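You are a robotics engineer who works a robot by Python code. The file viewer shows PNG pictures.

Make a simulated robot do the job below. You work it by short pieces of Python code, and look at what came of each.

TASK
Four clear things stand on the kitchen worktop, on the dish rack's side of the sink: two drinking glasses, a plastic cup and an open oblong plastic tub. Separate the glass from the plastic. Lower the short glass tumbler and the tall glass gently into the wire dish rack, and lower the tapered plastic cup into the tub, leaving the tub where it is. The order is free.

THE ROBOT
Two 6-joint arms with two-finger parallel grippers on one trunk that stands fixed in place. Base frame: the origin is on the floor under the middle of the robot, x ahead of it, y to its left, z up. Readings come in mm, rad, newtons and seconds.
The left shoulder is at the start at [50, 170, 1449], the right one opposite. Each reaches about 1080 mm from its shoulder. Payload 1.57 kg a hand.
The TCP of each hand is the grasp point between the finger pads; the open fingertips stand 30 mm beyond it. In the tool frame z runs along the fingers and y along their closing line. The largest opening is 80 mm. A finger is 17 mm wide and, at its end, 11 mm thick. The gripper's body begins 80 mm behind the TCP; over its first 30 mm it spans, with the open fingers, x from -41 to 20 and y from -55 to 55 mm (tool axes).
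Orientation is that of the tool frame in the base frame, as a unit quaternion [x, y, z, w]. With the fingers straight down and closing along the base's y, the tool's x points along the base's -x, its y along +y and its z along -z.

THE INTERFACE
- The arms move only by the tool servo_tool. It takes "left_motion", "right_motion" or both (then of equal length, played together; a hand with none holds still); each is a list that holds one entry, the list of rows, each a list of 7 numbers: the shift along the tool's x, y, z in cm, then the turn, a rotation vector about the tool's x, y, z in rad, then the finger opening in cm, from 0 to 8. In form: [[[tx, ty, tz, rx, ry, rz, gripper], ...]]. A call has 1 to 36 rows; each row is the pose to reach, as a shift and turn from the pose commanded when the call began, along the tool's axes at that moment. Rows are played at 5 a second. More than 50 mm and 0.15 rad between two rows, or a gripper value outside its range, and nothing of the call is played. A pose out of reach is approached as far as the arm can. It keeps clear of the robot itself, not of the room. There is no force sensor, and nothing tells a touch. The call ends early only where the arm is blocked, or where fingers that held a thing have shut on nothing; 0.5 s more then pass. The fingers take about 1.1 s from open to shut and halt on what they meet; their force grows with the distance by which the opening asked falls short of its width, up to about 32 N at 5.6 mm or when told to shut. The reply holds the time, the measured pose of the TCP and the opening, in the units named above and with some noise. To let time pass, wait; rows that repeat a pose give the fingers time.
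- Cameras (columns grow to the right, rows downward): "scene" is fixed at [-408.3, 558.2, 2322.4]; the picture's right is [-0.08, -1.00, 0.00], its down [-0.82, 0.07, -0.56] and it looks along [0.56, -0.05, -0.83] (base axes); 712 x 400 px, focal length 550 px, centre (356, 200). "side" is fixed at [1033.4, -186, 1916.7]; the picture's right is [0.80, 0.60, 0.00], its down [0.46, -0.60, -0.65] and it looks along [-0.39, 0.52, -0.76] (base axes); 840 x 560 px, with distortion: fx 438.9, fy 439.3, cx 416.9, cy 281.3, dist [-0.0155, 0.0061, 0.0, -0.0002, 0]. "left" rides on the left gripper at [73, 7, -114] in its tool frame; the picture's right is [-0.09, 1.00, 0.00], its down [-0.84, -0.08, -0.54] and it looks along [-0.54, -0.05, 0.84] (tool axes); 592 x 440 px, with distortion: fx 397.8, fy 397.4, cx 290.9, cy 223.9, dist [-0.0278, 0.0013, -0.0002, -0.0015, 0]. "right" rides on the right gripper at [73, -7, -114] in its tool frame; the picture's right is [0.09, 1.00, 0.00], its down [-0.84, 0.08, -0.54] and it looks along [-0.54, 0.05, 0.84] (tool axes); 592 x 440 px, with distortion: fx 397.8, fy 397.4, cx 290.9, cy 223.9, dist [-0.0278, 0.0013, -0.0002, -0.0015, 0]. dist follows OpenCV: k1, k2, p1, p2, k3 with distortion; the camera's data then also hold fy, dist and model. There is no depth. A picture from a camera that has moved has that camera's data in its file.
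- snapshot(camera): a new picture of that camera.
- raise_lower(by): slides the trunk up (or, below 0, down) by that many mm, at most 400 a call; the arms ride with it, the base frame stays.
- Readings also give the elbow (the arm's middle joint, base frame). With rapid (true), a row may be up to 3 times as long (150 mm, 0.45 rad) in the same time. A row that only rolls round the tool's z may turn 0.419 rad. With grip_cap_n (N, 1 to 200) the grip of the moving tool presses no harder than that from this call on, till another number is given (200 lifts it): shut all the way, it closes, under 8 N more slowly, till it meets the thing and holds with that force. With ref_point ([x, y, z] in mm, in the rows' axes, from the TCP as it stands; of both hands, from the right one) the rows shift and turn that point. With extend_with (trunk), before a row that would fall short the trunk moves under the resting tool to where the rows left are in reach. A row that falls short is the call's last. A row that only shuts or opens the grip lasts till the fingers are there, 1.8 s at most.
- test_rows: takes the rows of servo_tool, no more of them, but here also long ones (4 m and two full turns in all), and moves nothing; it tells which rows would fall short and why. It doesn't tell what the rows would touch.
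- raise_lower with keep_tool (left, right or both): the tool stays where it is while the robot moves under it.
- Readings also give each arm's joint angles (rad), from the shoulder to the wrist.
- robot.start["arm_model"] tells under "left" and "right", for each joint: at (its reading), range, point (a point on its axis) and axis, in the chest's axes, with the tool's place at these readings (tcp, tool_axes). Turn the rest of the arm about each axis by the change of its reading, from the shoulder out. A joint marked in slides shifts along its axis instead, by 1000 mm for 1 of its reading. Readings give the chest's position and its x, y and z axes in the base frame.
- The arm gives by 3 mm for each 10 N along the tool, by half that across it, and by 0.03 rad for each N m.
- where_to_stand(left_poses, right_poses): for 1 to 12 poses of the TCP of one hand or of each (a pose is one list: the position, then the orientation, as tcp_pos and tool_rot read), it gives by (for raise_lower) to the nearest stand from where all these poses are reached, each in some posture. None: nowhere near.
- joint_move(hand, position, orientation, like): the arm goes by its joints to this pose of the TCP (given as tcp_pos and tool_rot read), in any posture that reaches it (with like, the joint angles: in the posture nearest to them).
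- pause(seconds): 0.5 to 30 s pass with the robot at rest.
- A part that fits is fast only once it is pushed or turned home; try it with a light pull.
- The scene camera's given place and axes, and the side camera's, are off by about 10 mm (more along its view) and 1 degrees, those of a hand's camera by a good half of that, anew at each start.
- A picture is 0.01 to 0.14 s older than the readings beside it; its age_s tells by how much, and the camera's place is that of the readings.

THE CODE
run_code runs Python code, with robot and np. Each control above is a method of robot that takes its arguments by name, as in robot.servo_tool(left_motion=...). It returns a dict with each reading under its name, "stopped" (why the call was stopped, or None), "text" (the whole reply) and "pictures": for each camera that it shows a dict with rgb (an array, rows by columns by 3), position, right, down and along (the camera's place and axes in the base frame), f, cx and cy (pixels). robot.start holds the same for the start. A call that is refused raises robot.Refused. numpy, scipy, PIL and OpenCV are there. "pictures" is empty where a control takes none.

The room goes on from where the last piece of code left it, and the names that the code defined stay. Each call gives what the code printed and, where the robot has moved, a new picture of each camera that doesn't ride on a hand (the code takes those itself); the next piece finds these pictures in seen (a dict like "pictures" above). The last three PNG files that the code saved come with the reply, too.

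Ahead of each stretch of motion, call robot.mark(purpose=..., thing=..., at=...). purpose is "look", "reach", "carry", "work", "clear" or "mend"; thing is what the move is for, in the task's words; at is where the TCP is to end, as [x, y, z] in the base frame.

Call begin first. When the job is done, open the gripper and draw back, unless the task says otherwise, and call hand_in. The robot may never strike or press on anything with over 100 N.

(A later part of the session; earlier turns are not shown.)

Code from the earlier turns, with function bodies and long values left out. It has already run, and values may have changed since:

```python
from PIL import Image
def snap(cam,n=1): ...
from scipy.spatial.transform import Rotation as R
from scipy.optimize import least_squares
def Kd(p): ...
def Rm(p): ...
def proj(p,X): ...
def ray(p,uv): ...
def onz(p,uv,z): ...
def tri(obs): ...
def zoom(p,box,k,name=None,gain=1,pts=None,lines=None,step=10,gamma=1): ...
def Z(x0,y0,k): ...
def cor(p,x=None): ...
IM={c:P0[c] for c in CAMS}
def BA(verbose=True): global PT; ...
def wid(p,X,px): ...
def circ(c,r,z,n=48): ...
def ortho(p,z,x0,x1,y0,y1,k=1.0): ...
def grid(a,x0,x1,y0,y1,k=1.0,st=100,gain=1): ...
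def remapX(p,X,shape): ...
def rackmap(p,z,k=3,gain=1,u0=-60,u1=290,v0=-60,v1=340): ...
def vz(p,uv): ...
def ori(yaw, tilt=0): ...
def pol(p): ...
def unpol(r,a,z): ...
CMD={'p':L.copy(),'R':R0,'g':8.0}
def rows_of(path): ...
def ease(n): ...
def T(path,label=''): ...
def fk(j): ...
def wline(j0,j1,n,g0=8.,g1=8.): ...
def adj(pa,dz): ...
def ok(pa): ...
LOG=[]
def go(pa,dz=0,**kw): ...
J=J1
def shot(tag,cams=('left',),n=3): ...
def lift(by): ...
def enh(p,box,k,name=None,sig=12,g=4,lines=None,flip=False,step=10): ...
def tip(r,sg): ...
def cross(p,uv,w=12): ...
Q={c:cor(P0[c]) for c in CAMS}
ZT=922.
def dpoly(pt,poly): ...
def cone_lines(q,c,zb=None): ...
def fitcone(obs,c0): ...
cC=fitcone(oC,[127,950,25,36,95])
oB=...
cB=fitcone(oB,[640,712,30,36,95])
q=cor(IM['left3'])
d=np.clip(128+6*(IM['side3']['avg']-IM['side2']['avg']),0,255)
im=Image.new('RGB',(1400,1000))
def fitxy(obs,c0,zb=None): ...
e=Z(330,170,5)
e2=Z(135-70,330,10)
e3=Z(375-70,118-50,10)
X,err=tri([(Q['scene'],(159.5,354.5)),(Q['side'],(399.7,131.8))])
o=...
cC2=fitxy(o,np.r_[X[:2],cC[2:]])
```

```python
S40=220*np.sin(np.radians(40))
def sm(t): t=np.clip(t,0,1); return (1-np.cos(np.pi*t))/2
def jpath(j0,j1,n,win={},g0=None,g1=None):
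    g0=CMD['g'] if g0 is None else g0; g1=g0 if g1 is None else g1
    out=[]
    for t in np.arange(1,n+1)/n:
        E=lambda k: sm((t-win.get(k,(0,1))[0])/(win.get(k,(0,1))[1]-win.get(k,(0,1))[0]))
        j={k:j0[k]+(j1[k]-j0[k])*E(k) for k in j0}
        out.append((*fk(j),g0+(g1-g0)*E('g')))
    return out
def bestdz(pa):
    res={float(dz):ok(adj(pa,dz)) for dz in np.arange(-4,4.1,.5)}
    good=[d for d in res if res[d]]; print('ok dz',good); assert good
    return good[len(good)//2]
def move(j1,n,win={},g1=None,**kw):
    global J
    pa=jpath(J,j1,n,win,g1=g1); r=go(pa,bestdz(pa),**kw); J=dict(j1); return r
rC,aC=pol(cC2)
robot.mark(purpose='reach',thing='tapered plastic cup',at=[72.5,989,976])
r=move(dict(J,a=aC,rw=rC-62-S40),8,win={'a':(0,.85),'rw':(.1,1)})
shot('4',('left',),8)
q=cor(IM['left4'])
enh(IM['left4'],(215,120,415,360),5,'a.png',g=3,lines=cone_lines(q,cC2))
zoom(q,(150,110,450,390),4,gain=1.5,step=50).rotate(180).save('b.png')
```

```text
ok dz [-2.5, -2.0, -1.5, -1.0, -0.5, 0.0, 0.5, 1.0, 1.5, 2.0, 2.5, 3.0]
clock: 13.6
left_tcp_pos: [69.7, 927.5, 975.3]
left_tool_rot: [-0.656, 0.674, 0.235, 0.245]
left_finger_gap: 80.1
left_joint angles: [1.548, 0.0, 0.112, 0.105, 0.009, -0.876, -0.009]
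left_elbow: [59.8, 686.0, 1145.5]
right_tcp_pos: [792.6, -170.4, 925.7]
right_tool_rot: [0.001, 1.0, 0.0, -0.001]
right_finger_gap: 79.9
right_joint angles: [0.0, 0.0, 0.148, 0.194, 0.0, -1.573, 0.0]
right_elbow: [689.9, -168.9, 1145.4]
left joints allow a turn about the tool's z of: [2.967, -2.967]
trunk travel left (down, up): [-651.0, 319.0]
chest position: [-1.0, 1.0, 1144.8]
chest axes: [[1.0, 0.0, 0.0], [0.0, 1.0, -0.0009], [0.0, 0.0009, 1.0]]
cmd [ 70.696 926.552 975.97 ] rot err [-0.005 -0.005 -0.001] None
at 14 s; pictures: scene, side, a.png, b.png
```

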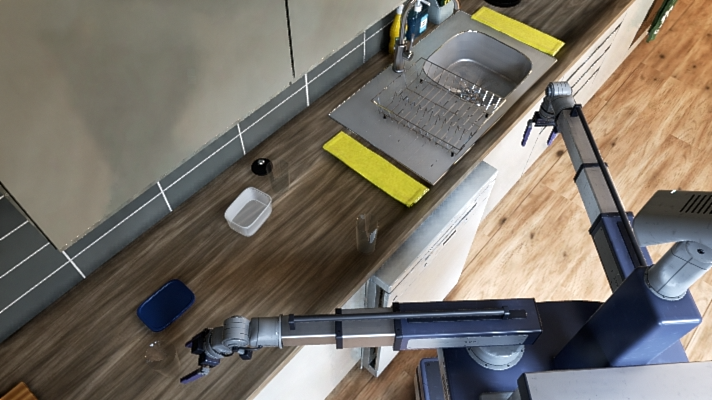

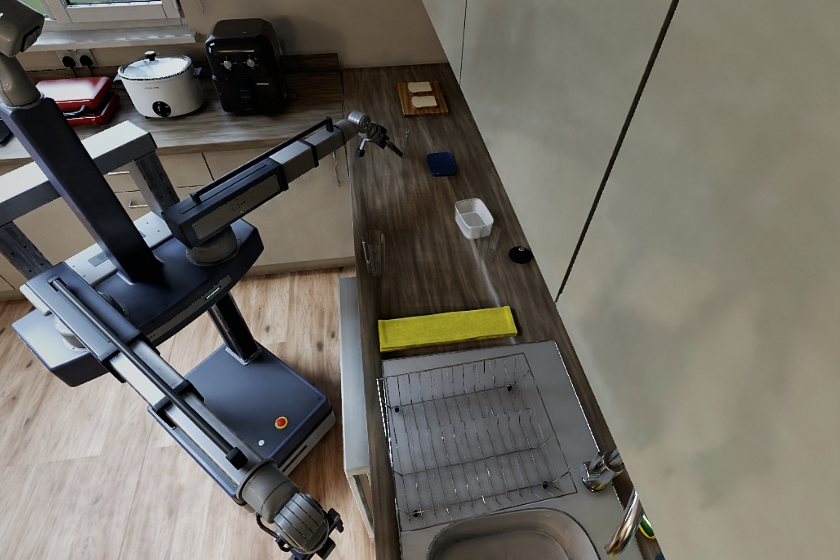

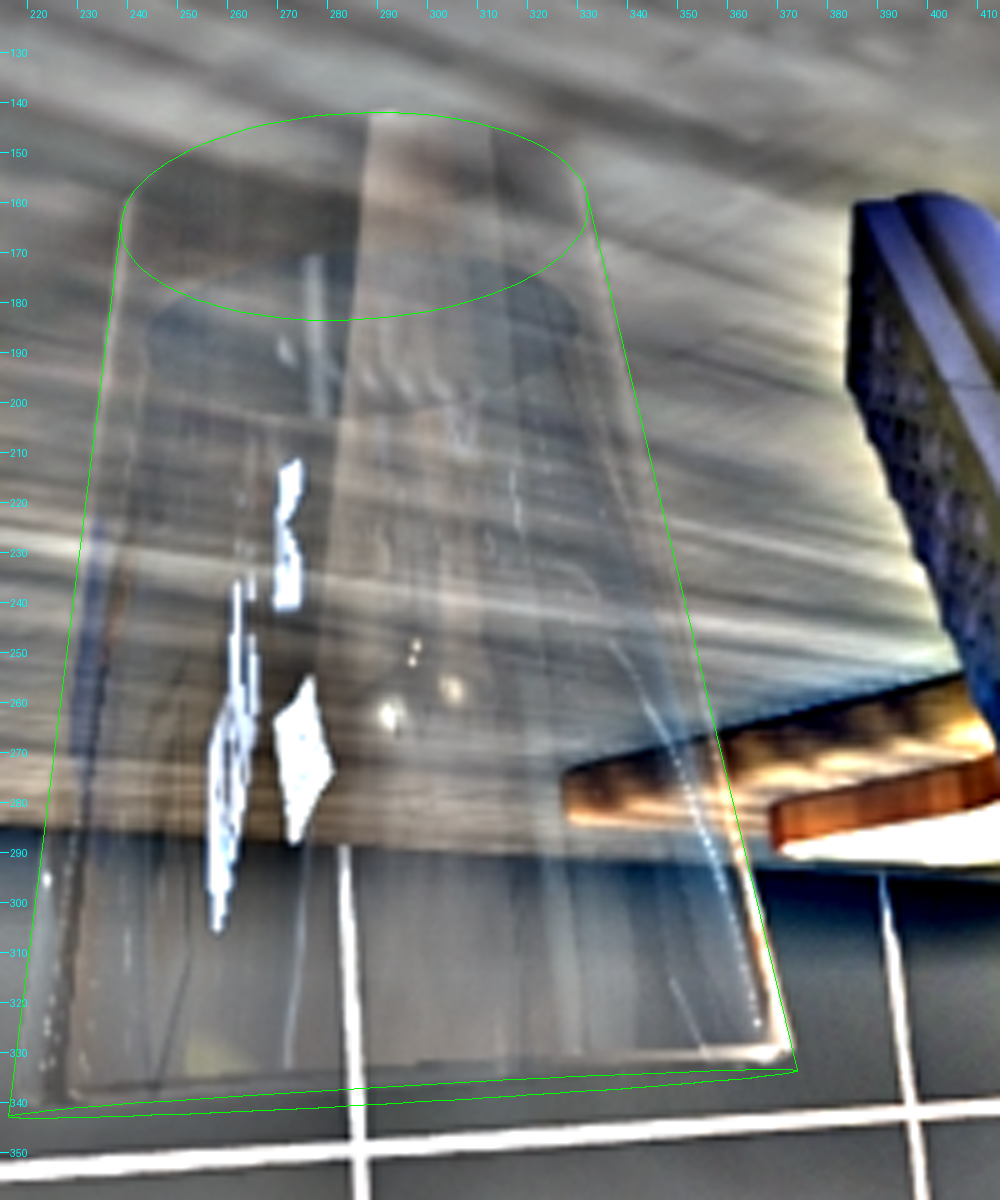

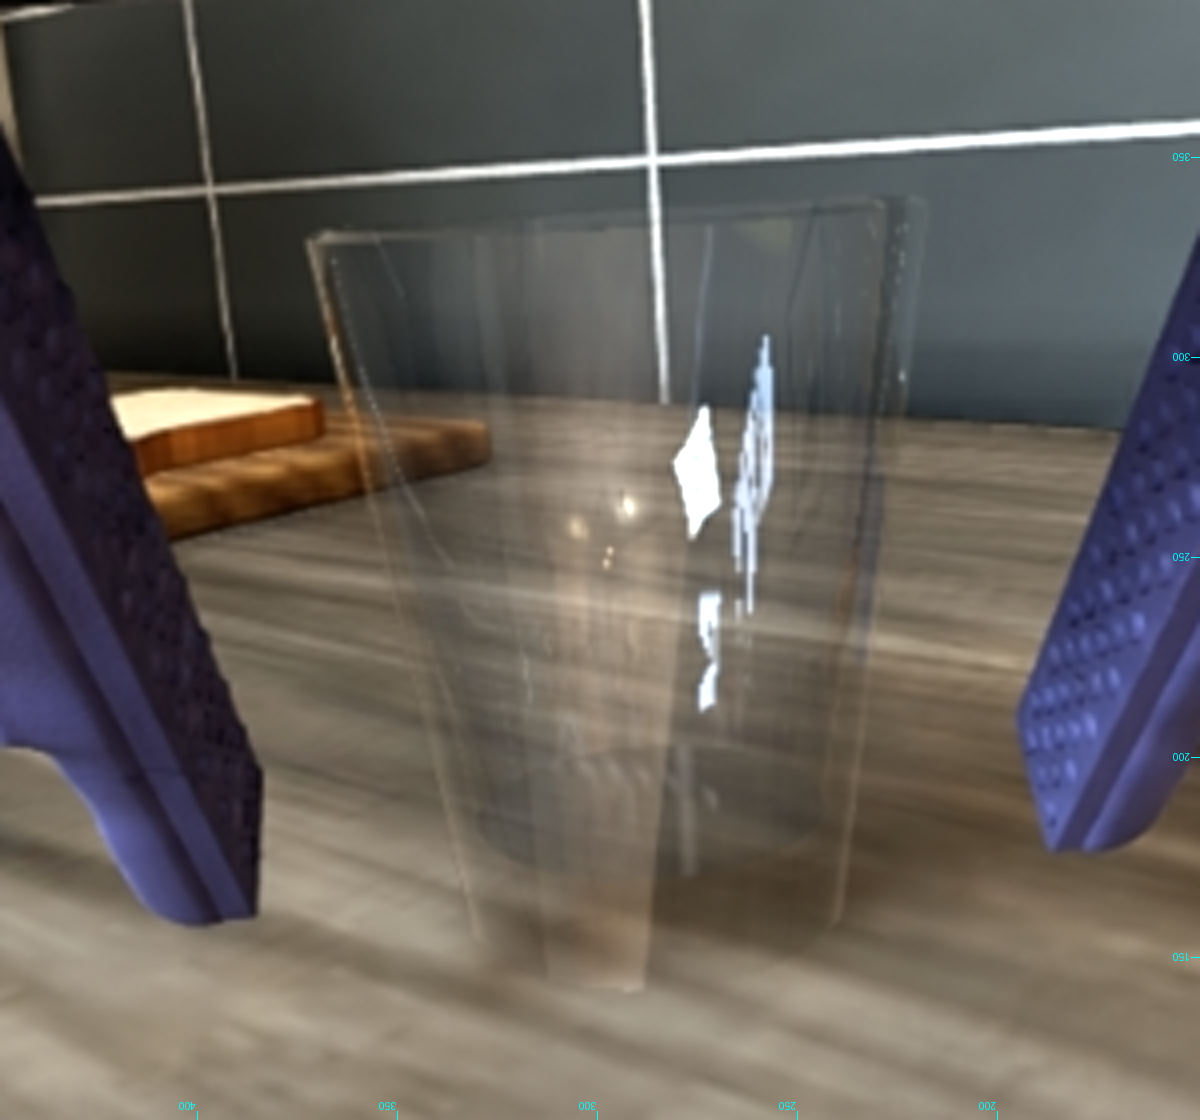

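```python
rC,aC=pol((72.9,988))
r=move(dict(J,a=aC,rw=rC-S40),7)
shot('5',('left',),4)
q=cor(IM['left5'])
zoom(q,(100,40,500,400),3,gain=1.5,step=50,lines=cone_lines(q,cC2)).rotate(180).save('b.png')
```

```text
ok dz [-3.0, -2.5, -2.0, -1.5, -1.0, -0.5, 0.0, 0.5, 1.0, 1.5, 2.0, 2.5, 3.0]
clock: 15.4
left_tcp_pos: [71.6, 989.9, 974.9]
left_tool_rot: [-0.656, 0.674, 0.236, 0.244]
left_finger_gap: 80.1
left_joint angles: [1.546, 0.0, 0.141, 0.136, 0.007, -0.874, -0.005]
left_elbow: [63.9, 747.7, 1144.5]
right_tcp_pos: [792.5, -170.4, 925.7]
right_tool_rot: [0.001, 1.0, 0.0, -0.001]
right_finger_gap: 79.9
right_joint angles: [0.0, 0.0, 0.148, 0.194, 0.0, -1.573, 0.0]
right_elbow: [689.9, -168.9, 1145.4]
left joints allow a turn about the tool's z of: [2.967, -2.967]
trunk travel left (down, up): [-651.0, 319.0]
chest position: [-1.0, 1.1, 1144.8]
chest axes: [[1.0, 0.0, 0.0], [0.0, 1.0, -0.001], [0.0, 0.001, 1.0]]
cmd [ 72.9  988.   975.97] rot err [-0.005 -0.002  0.001] None
at 15 s; pictures: scene, side, b.png
```

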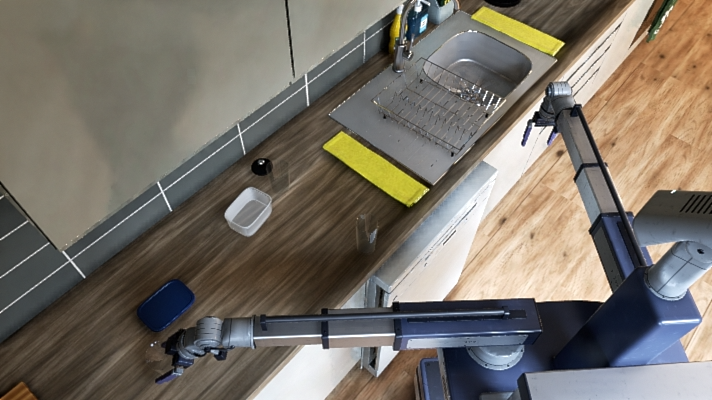

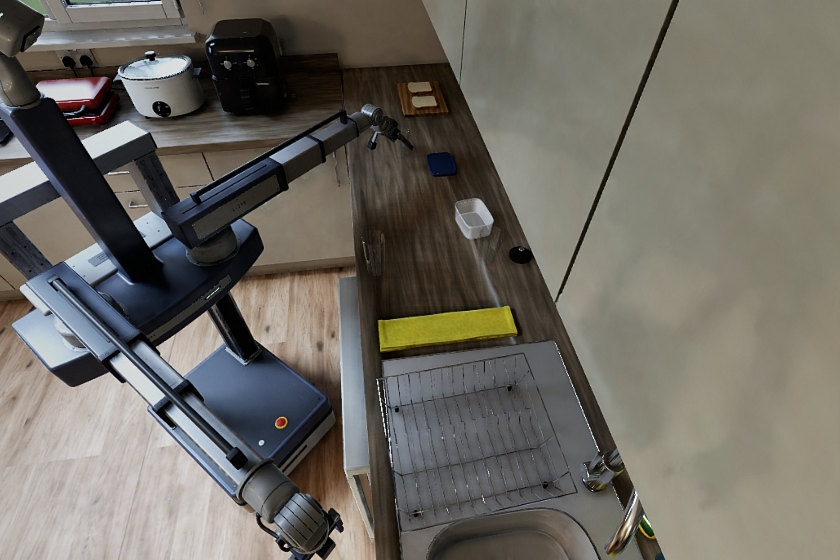

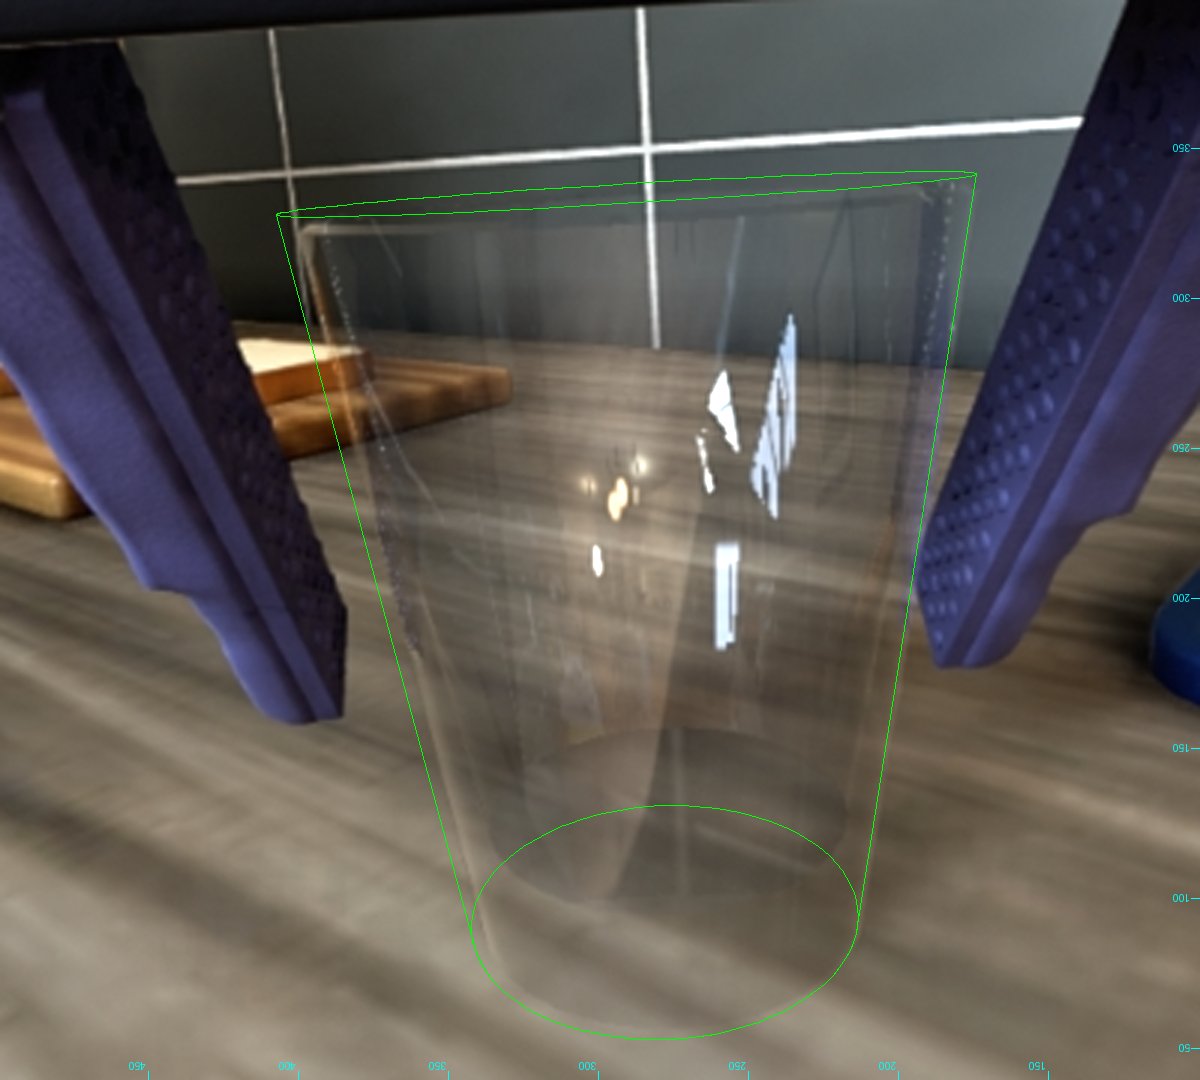

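```python
def grip(g,**kw):
    r=robot.servo_tool(left_motion=[[[0,0,0,0,0,0,float(g)]]],**kw); CMD['g']=float(g); LOG.append(r)
    print({k:r[k] for k in ('clock','left_tcp_pos','left_tool_rot','left_finger_gap','left_joint angles','chest axes','stopped')}); return r
r=grip(0,grip_cap_n=12)
shot('6',('left',),6)
q=cor(IM['left6']); zoom(q,(100,40,500,400),2,gain=1.5,step=50).rotate(180).save('a.png')
if 60<r['left_finger_gap']<74:
    robot.mark(purpose='carry',thing='tapered plastic cup',at=[535,808,979])
    r=lift(125); print(r['chest axes'])
    shot('7',('left','scene','side'),8)
    q=cor(IM['left7']); zoom(q,(100,40,500,400),2,gain=1.5,step=50).rotate(180).save('b.png')
```

```text
{'clock': 17.3, 'left_tcp_pos': [71.5, 989.8, 975.0], 'left_tool_rot': [-0.656, 0.674, 0.236, 0.244], 'left_finger_gap': 67.0, 'left_joint angles': [1.546, 0.0, 0.141, 0.136, 0.007, -0.874, -0.007], 'chest axes': [[1.0, 0.0, 0.0], [0.0, 1.0, -0.001], [0.0, 0.001, 1.0]], 'stopped': None}
{'clock': 19.1, 'left_tcp_pos': [71.4, 990.0, 1101.7], 'left_tool_rot': [-0.655, 0.674, 0.237, 0.245], 'left_finger_gap': 67.0, 'left_joint angles': [1.546, 0.0, 0.141, 0.136, 0.003, -0.874, -0.003], 'right_tcp_pos': [791.9, -167.7, 1051.1], 'chest position': [0.6, 1.3, 1270.4], 'stopped': None} cmd [  72.9   988.   1100.97]
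[[1.0, 0.0, 0.0001], [0.0, 1.0, -0.001], [-0.0001, 0.001, 1.0]]
at 19 s; pictures: scene, side, a.png, b.png
```

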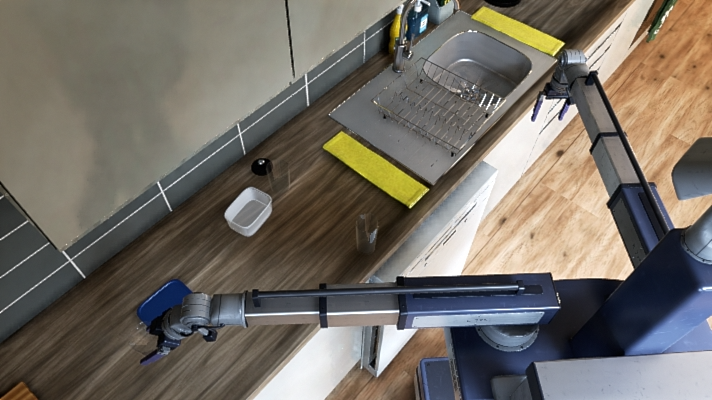

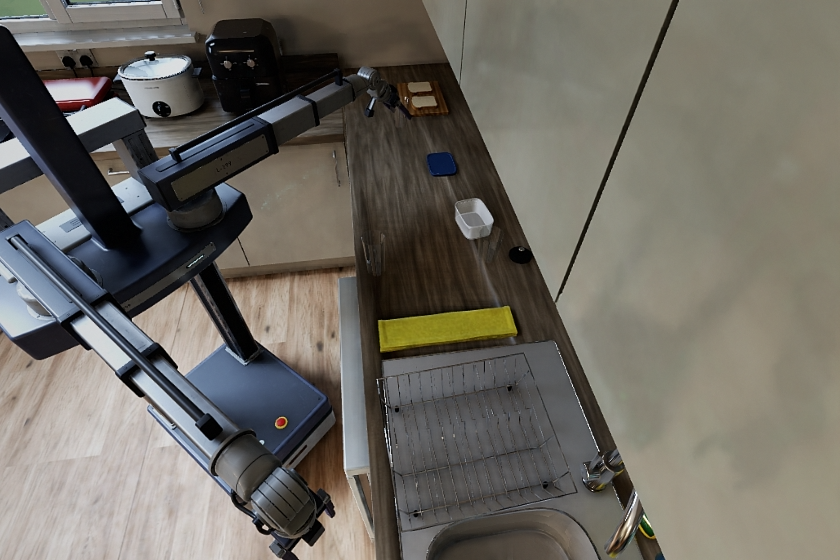

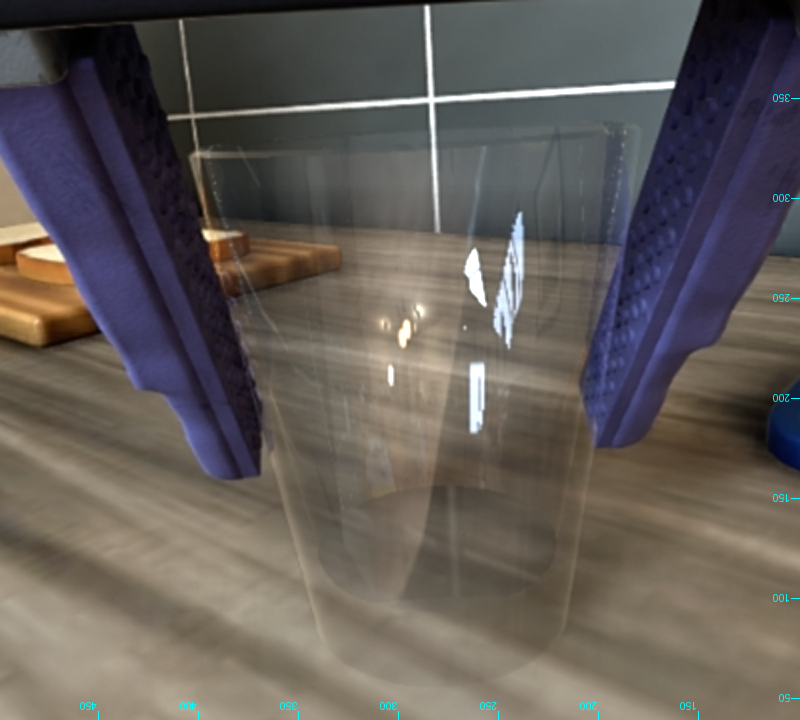

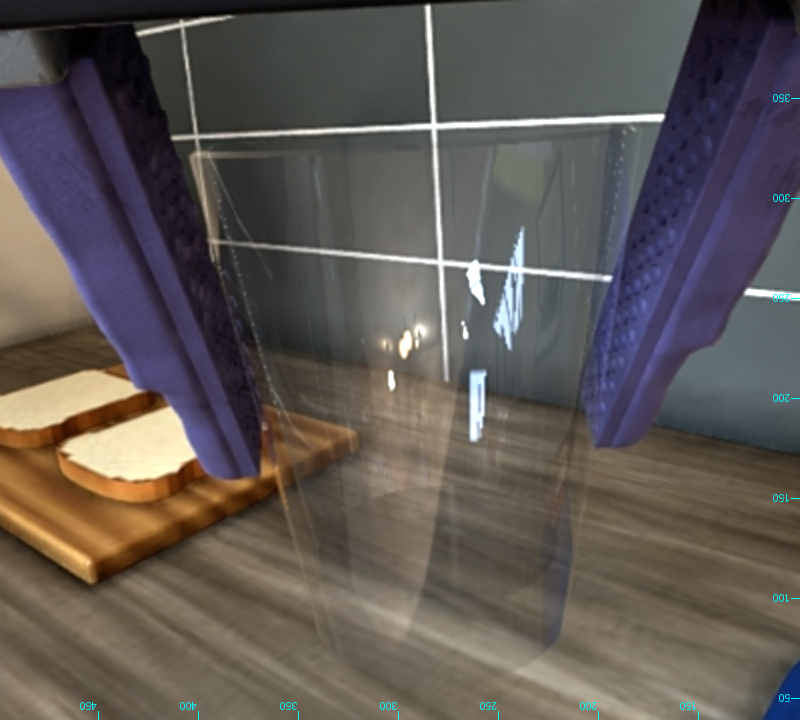

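```python
# nominal mount of the left camera
r=LOG[-1]; Rt=R.from_quat(r['left_tool_rot']); 
CAMT=Rt.inv().apply(IM['left7']['position']-np.array(r['left_tcp_pos'])); CAMR=Rt.inv().apply(Rm(IM['left7'])); print(CAMT,CAMR)
def camat(p,Ro):
    q=dict(IM['left7']); q['position']=np.array(p)+Ro.apply(CAMT); q['right'],q['down'],q['along']=Ro.apply(CAMR); return cor(q)
for k,p,a in [('left1',(123.3,854.6,1279.5),83.848),('left2',(123.3,854.6,1064.5),83.848),('left3',(123.3,854.6,976),83.848),('left4',(70.7,926.55,976),88.395),('left5',(72.9,988,976),J['a']),('left6',(72.9,988,976),J['a']),('left7',(72.9,988,1101),J['a'])]:
    q=camat(p,ori(a,40))
    for n in ('Tb1','Tb2'):
        uv=proj(q,PT[n])[0]
        if uv[1]<370:
            import io,contextlib
            with contextlib.redirect_stdout(io.StringIO()): o=cross(IM[k],cross(IM[k],uv))
            print(k,n,(o-uv).round(2),(o-proj(cor(IM[k]),PT[n])[0]).round(2))
def rrect(c,ang,l,w,rad,z):
    P=[]
    for i,(sx,sy) in enumerate([(1,1),(-1,1),(-1,-1),(1,-1)]):
        for t in np.linspace(0,np.pi/2,10)+i*np.pi/2: P.append([sx*(l/2-rad)+rad*np.cos(t),sy*(w/2-rad)+rad*np.sin(t)])
    P=np.array(P+P[:1]); ca,sa_=np.cos(np.radians(ang)),np.sin(np.radians(ang))
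    return np.c_[c[0]+P[:,0]*ca-P[:,1]*sa_,c[1]+P[:,0]*sa_+P[:,1]*ca,np.full(len(P),z)]
zs=Z(210,140,12); zd=Z(440,185,12)
rim={'scene':[zs(*p) for p in [(495,560),(620,615),(743,715),(620,890),(440,1068),(300,1010),(170,900),(290,728),(400,603),(530,1000)]],'side':[zd(*p) for p in [(178,245),(215,193),(330,168),(440,153),(500,185),(570,288),(650,425),(590,485),(400,512),(245,365)]]}
def f(x): return np.array([dpoly(p,proj(Q[c],rrect(x[:2],x[2],x[3],x[4],x[5],x[6]))) for c in rim for p in rim[c]])
o=least_squares(f,[530,808,-35,140,100,25,980],jac=lambda c:np.array([(f(c+e*.2)-f(c-e*.2))/.4 for e in np.eye(7)]).T); TUB=o.x; print(TUB,o.fun.round(1),pol(TUB))
def tubl(q): return [proj(q,rrect(TUB[:2],*TUB[2:])),proj(q,rrect(TUB[:2],TUB[2],TUB[3]-12,TUB[4]-12,20,ZT))]
im=Image.new('RGB',(1400,700))
im.paste(zoom(IM['scene7'],(215,175,285,245),10,lines=tubl(Q['scene'])),(0,0)); im.paste(zoom(IM['side7'],(440,185,510,255),10,lines=tubl(Q['side'])),(700,0)); im.save('a.png')
```

```text
[  73.876    6.347 -114.877] [[-0.093  0.996 -0.002]
 [-0.837 -0.079 -0.542]
 [-0.54  -0.049  0.84 ]]
left1 Tb1 [0.88 0.92] [-0.16  0.06]
left1 Tb2 [0.81 1.02] [-0.11  0.01]
left2 Tb1 [ 0.52 -0.26] [ 0.13 -0.14]
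left2 Tb2 [0.41 0.1 ] [ 0.1  -0.01]
left3 Tb1 [ 0.31 -0.5 ] [ 0.42 -1.44]
left4 Tb1 [0.17 0.06] [ 0.84 -1.77]
left5 Tb1 [0.29 0.07] [ 0.37 -1.24]
left6 Tb1 [ 0.28 -0.21] [ 0.35 -1.3 ]
left7 Tb1 [-0.14 -0.31] [ 0.69 -0.37]
left7 Tb2 [-0.38  0.03] [ 0.58 -0.23]
[526.897 801.885 -34.299 138.902  98.48   24.728 979.586] [-0.2  0.3 -0.1 -0.1 -0.6  0.3  0.2 -0.3 -0.3 -0.2  0.4 -0.1 -0.1 -0.1
  0.2  0.2  0.3 -0.7  0.5  0.4] (np.float64(791.9511124501329), np.float64(52.9285243713158))
at 19 s; pictures: a.png
```

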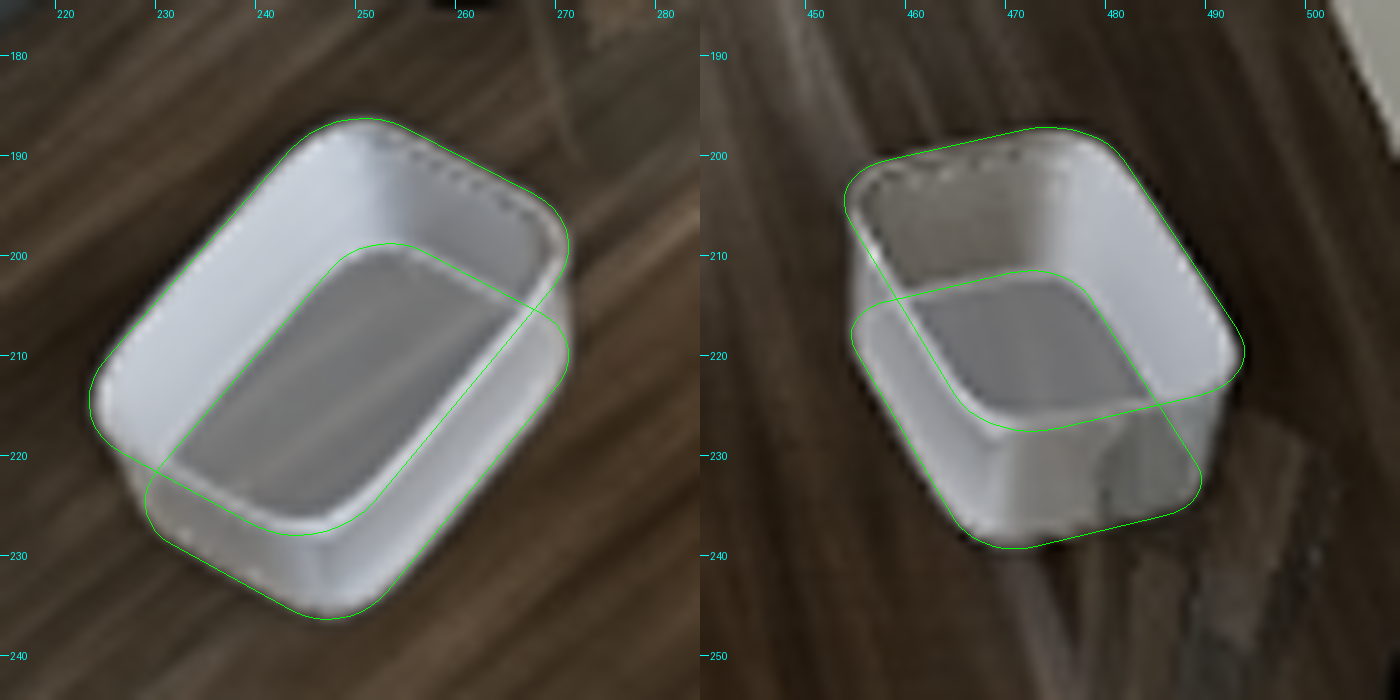

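```python
rT,aT=pol(TUB)
robot.mark(purpose='carry',thing='tapered plastic cup',at=[527,802,979])
j1=dict(J,a=aT,rw=670-S40)
pa=wline(J,j1,20,0.,0.)
r=go(pa,bestdz(pa)); J=j1
shot('8',('left','scene','side'),10)
q=cor(IM['left8'])
zoom(q,(0,0,592,440),2,gain=1.3,step=50,lines=list(cone_lines(q,cB))+tubl(q)).save('a.png')
zoom(q,(0,20,420,360),3,gain=1.6,step=50).rotate(180).save('b.png')
```

```text
ok dz [-4.0, -3.5, -3.0, -2.5, -2.0, -1.5, -1.0, -0.5, 0.0, 0.5]
clock: 23.5
left_tcp_pos: [452.4, 704.5, 1099.7]
left_tool_rot: [-0.42, 0.841, 0.151, 0.305]
left_finger_gap: 67.0
left_joint angles: [0.927, 0.0, 0.066, 0.061, 0.002, -0.874, 0.0]
left_elbow: [307.6, 511.7, 1271.8]
right_tcp_pos: [793.8, -170.5, 1049.7]
right_tool_rot: [0.001, 1.0, 0.0, -0.001]
right_finger_gap: 79.9
right_joint angles: [0.0, 0.0, 0.148, 0.194, 0.0, -1.573, 0.0]
right_elbow: [694.7, -170.8, 1272.2]
left joints allow a turn about the tool's z of: [2.967, -2.967]
trunk travel left (down, up): [-776.0, 194.0]
chest position: [-0.5, 1.0, 1270.4]
chest axes: [[1.0, 0.0, -0.0004], [0.0, 1.0, -0.0006], [0.0004, 0.0006, 1.0]]
cmd [ 453.383  704.582 1100.97 ] rot err [-0.004  0.     0.002] None
at 23 s; pictures: scene, side, a.png, b.png
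```

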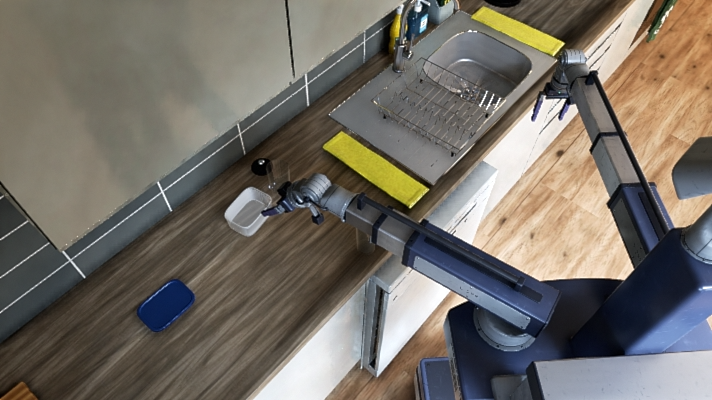

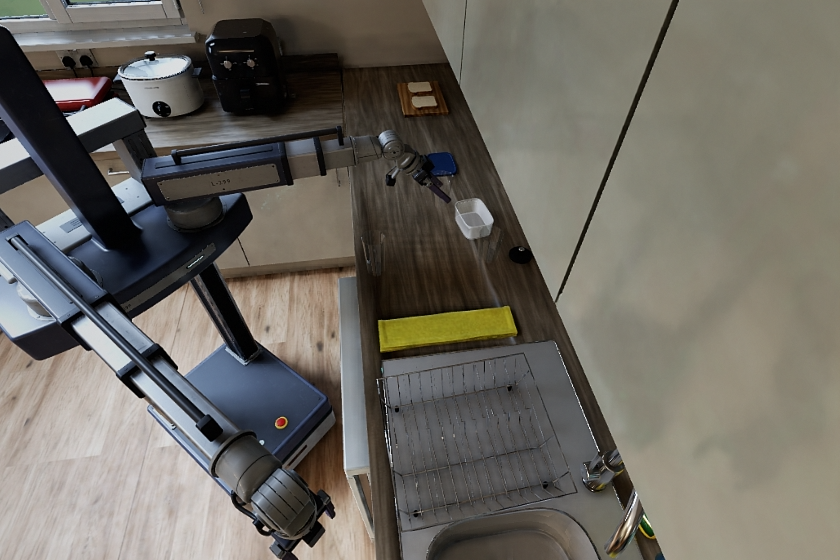

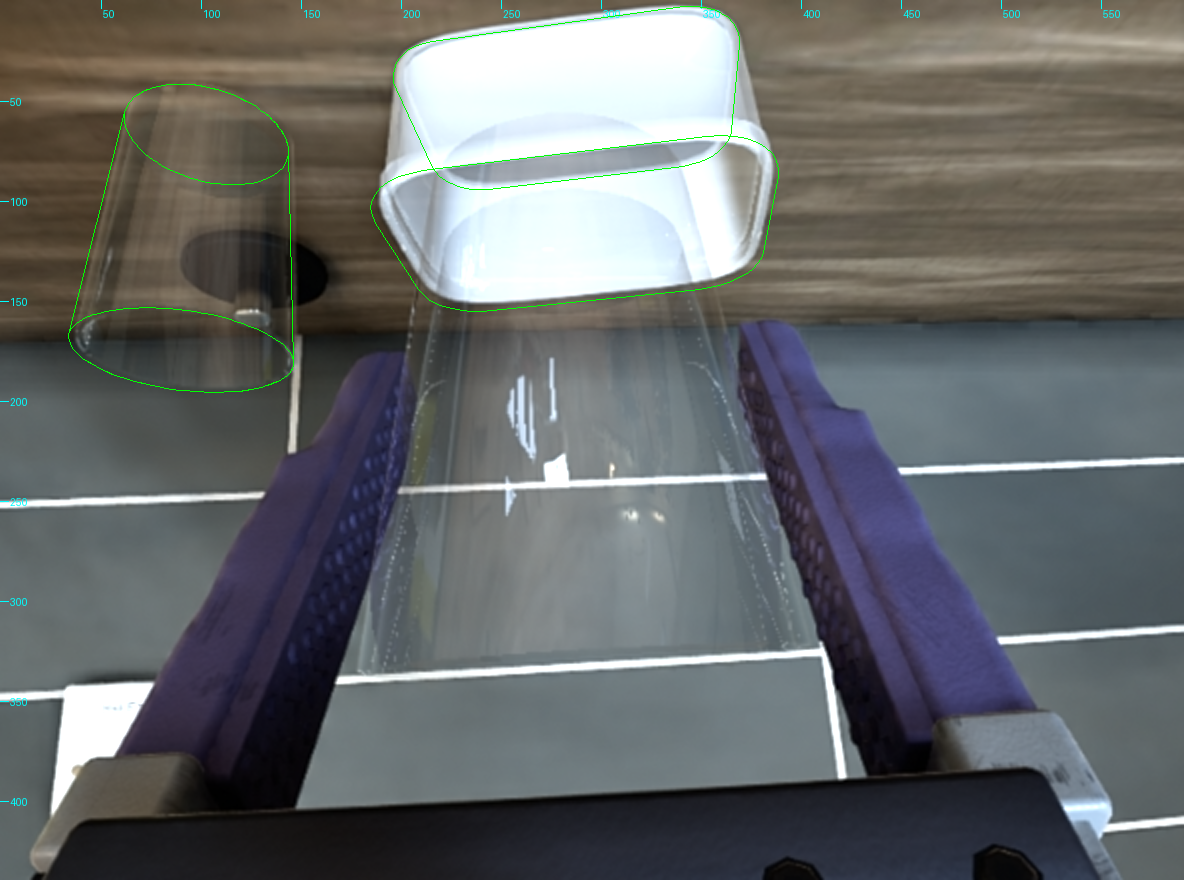

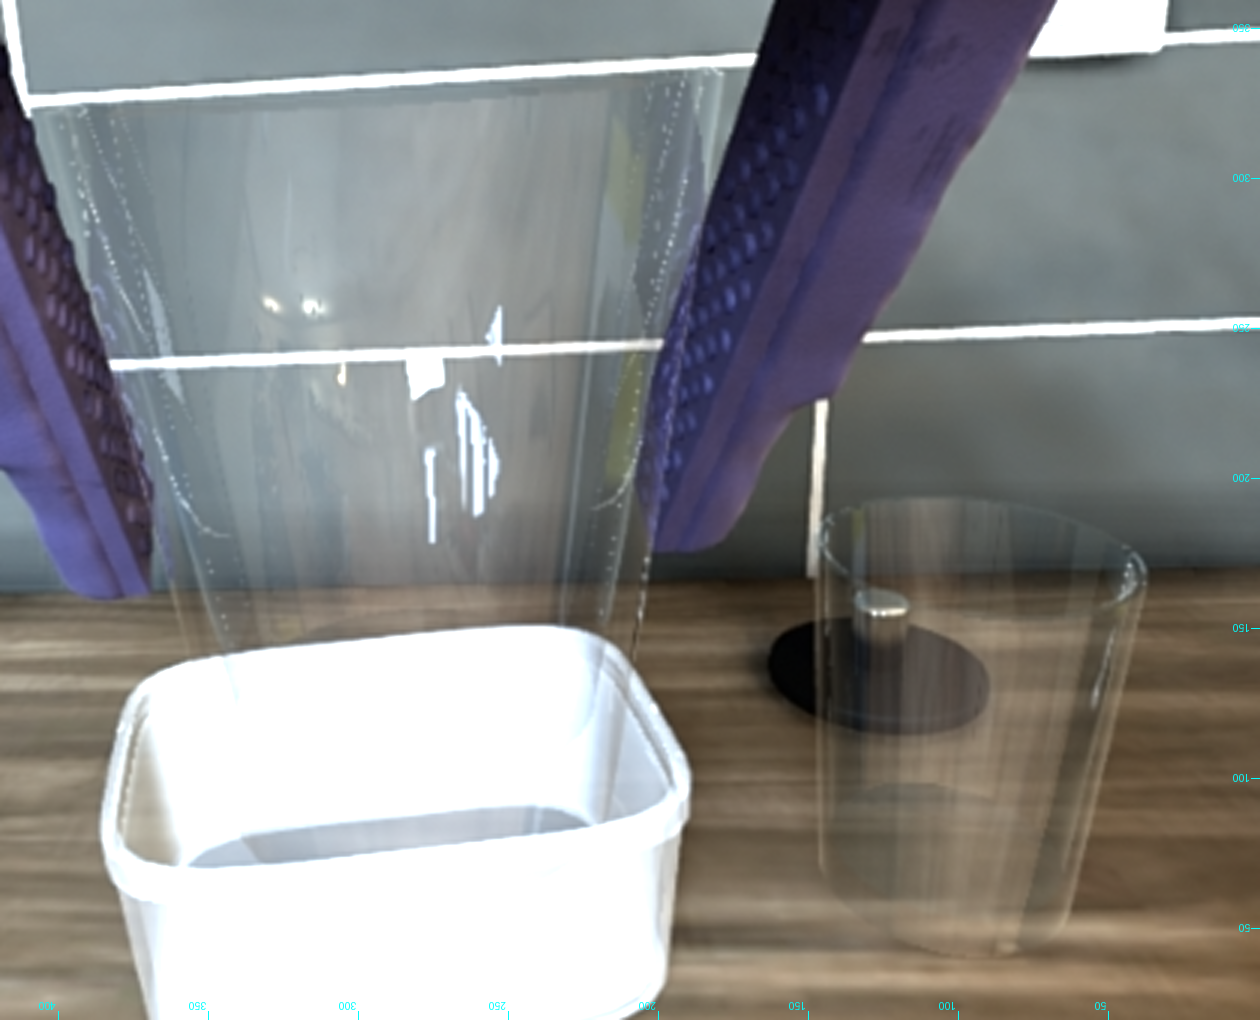

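```python
im=Image.new('RGB',(1500,1000))
im.paste(zoom(IM['left8'],(20,25,170,215),5,gain=1.8,step=500).rotate(180),(0,0)); im.paste(enh(IM['left8'],(20,25,170,215),5,g=3),(750,0)); im.save('a.png')
zoom(IM['left8'],(175,0,400,165),6,'b.png',gain=1,gamma=1.6)
a=IM['left8']['avg']; print('tub direct',a[45:52,275:295].mean((0,1)),'through C',a[59:64,275:295].mean((0,1)))
a=IM['side8']['avg']; print('tub direct',a[229:235,474:478].mean((0,1)),'through B',a[229:234,482:486].mean((0,1)))
```

```text
tub direct [184.121 198.989 212.623] through C [175.161 186.283 197.177]
tub direct [119.767 117.983 113.879] through B [97.8  98.7  95.16]
at 23 s; pictures: a.png, b.png
```

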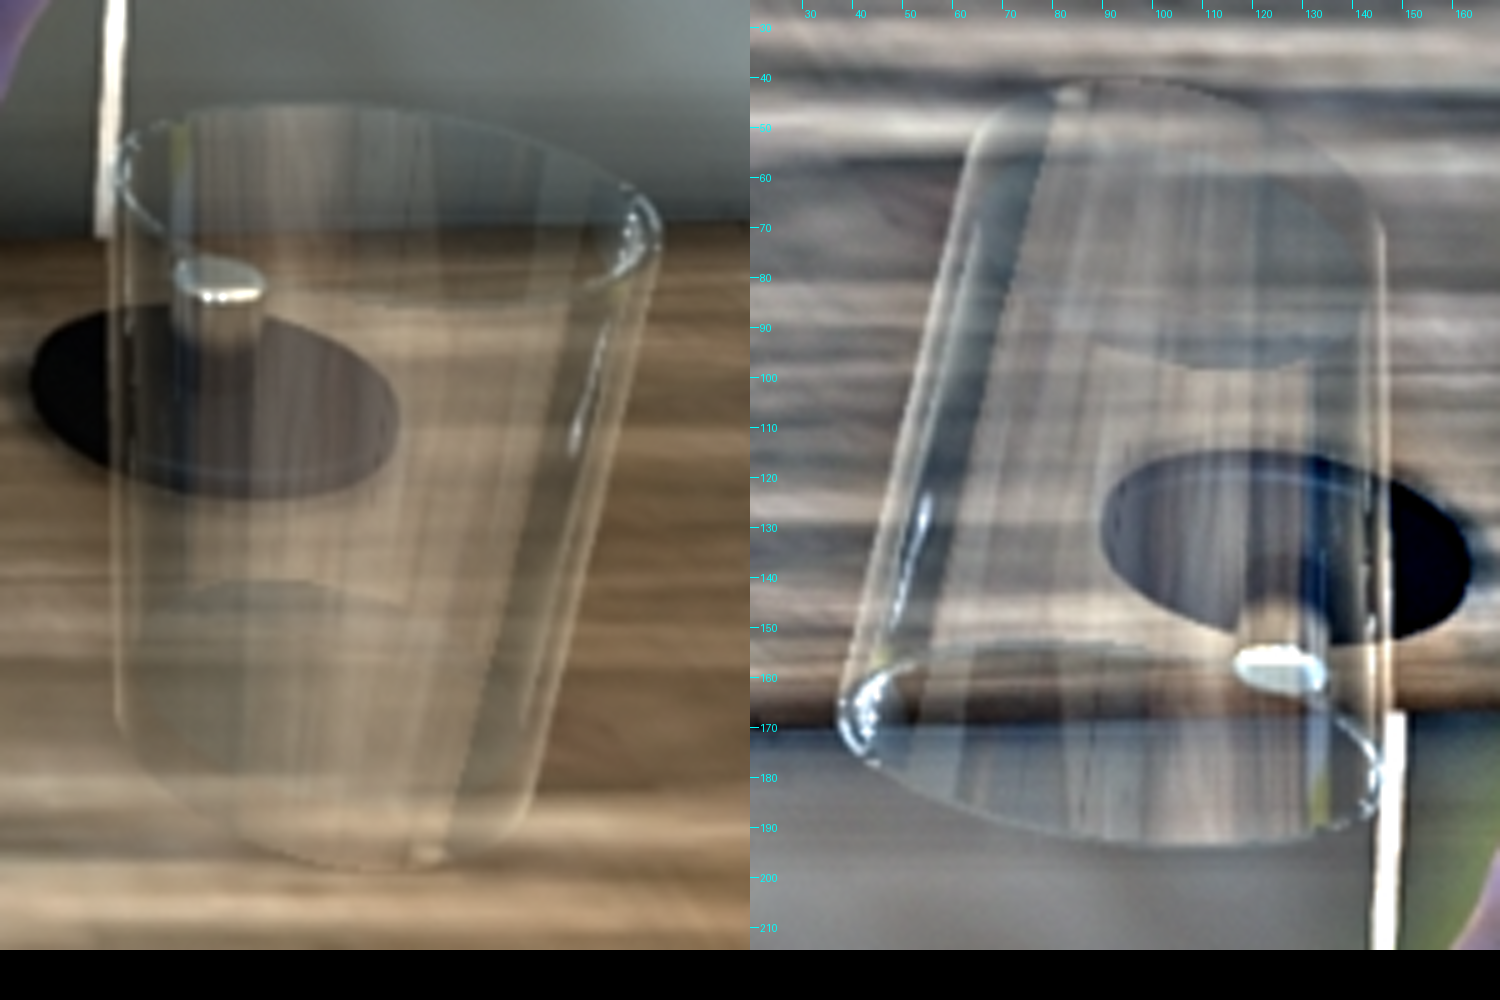

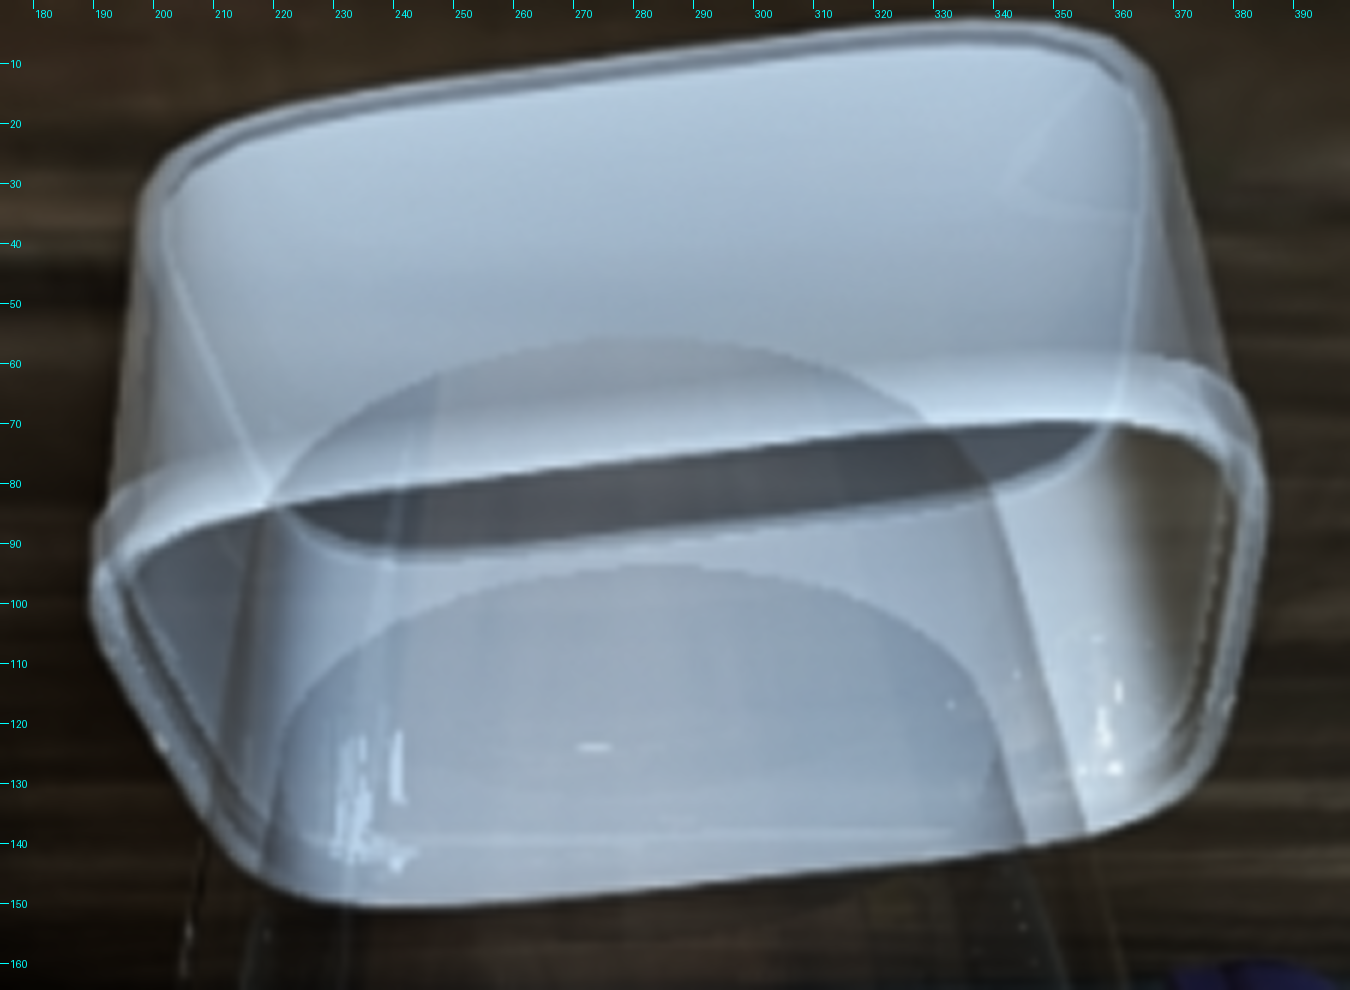

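```python
zt=Z(175,0,6)
rim['left8']=[zt(*p) for p in [(88,600),(150,745),(215,835),(300,897),(400,909),(700,882),(1000,851),(1150,815),(1225,750),(1255,600),(1269,490)]]
QQ=dict(Q,left8=cor(IM['left8']))
def f(x): return np.array([dpoly(p,proj(QQ[c],rrect(x[:2],x[2],x[3],x[4],x[5],x[6])))+(0.4 if c!='left8' else 0.3) for c in rim for p in rim[c]])
o=least_squares(f,TUB,jac=lambda c:np.array([(f(c+e*.2)-f(c-e*.2))/.4 for e in np.eye(7)]).T); TUB=o.x; print(TUB,o.fun.round(1),pol(TUB))
eb=Z(20-150,25,5)
oB['left8']={'bot':[eb(1120,78),eb(1050,88),eb(1000,115),eb(1250,105)],'sil':[eb(968,160),eb(905,420),eb(848,670),eb(1386,235),eb(1390,420),eb(1392,680)],'rim':[eb(838,715),eb(870,763),eb(1000,815),eb(1180,847),eb(1320,828),eb(1050,640)]}
cB=fitcone(oB,cB)
assert np.linalg.norm(TUB[:2]-[527,802])<5
rT,aT=pol(TUB[:2]+[.7,0])
r=move(dict(J,a=aT,rw=rT-S40),9)
r=lift(-108)
shot('9',('left','scene','side'),6)
q=cor(IM['left9'])
zoom(q,(0,0,592,440),2,gain=1,step=50,lines=tubl(q)).rotate(180).save('a.png')
im=Image.new('RGB',(1400,700))
im.paste(zoom(IM['scene9'],(215,175,285,245),10,gain=1.3),(0,0)); im.paste(zoom(IM['side9'],(435,180,505,250),10,gain=1.5),(700,0)); im.save('b.png')
```

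```text
[527.17  802.833 -34.188 135.797  95.118  24.607 976.344] [-0.9 -0.4 -0.6  0.  -0.4  0.8 -0.1 -0.7 -0.7 -0.1 -0.  -0.8 -0.6 -0.8
 -0.3 -0.1  0.1 -0.   1.1  0.5  0.1 -0.6  0.6  0.3  0.7  0.2  0.   0.2
  0.2  0.   0. ] (np.float64(792.8720146521055), np.float64(52.95402840779579))
[638.494 712.379  30.565  36.25   92.718] [-0.4 -0.8 -0.9 -0.3 -0.1  0.3  0.4 -0.7 -0.4 -0.2 -0.1 -0.2 -0.7  0.8
  1.   0.1 -0.4 -0.8  1.  -0.6  0.1  1.  -0.9 -0.2 -0.5  0.9  0.   1.1
  0.7  0.2 -0.1  0.2 -0.2 -0.2  0.1]
ok dz [-1.5, -1.0, -0.5, 0.0, 0.5, 1.0, 1.5, 2.0, 2.5, 3.0, 3.5, 4.0]
clock: 25.8
left_tcp_pos: [527.0, 805.1, 1099.6]
left_tool_rot: [-0.42, 0.841, 0.151, 0.304]
left_finger_gap: 67.0
left_joint angles: [0.927, 0.0, 0.129, 0.124, 0.002, -0.876, 0.0]
left_elbow: [379.5, 612.2, 1269.9]
right_tcp_pos: [793.9, -170.3, 1049.7]
right_tool_rot: [0.001, 1.0, 0.0, -0.001]
right_finger_gap: 79.9
right_joint angles: [0.0, 0.0, 0.148, 0.194, 0.0, -1.573, 0.0]
right_elbow: [694.7, -170.8, 1272.2]
left joints allow a turn about the tool's z of: [2.967, -2.967]
trunk travel left (down, up): [-776.0, 194.0]
chest position: [-0.3, 1.2, 1270.4]
chest axes: [[1.0, 0.0, -0.0005], [0.0, 1.0, -0.0008], [0.0005, 0.0008, 1.0]]
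cmd [ 527.87   802.833 1100.97 ] rot err [-0.005  0.002  0.002] None
{'clock': 27.6, 'left_tcp_pos': [527.3, 803.8, 992.7], 'left_tool_rot': [-0.421, 0.841, 0.151, 0.306], 'left_finger_gap': 67.0, 'left_joint angles': [0.925, 0.0, 0.129, 0.122, 0.002, -0.874, 0.0], 'right_tcp_pos': [793.4, -169.0, 942.9], 'chest position': [0.9, 0.9, 1161.8], 'stopped': None} cmd [527.87  802.833 992.97 ]
at 28 s; pictures: scene, side, a.png, b.png
```

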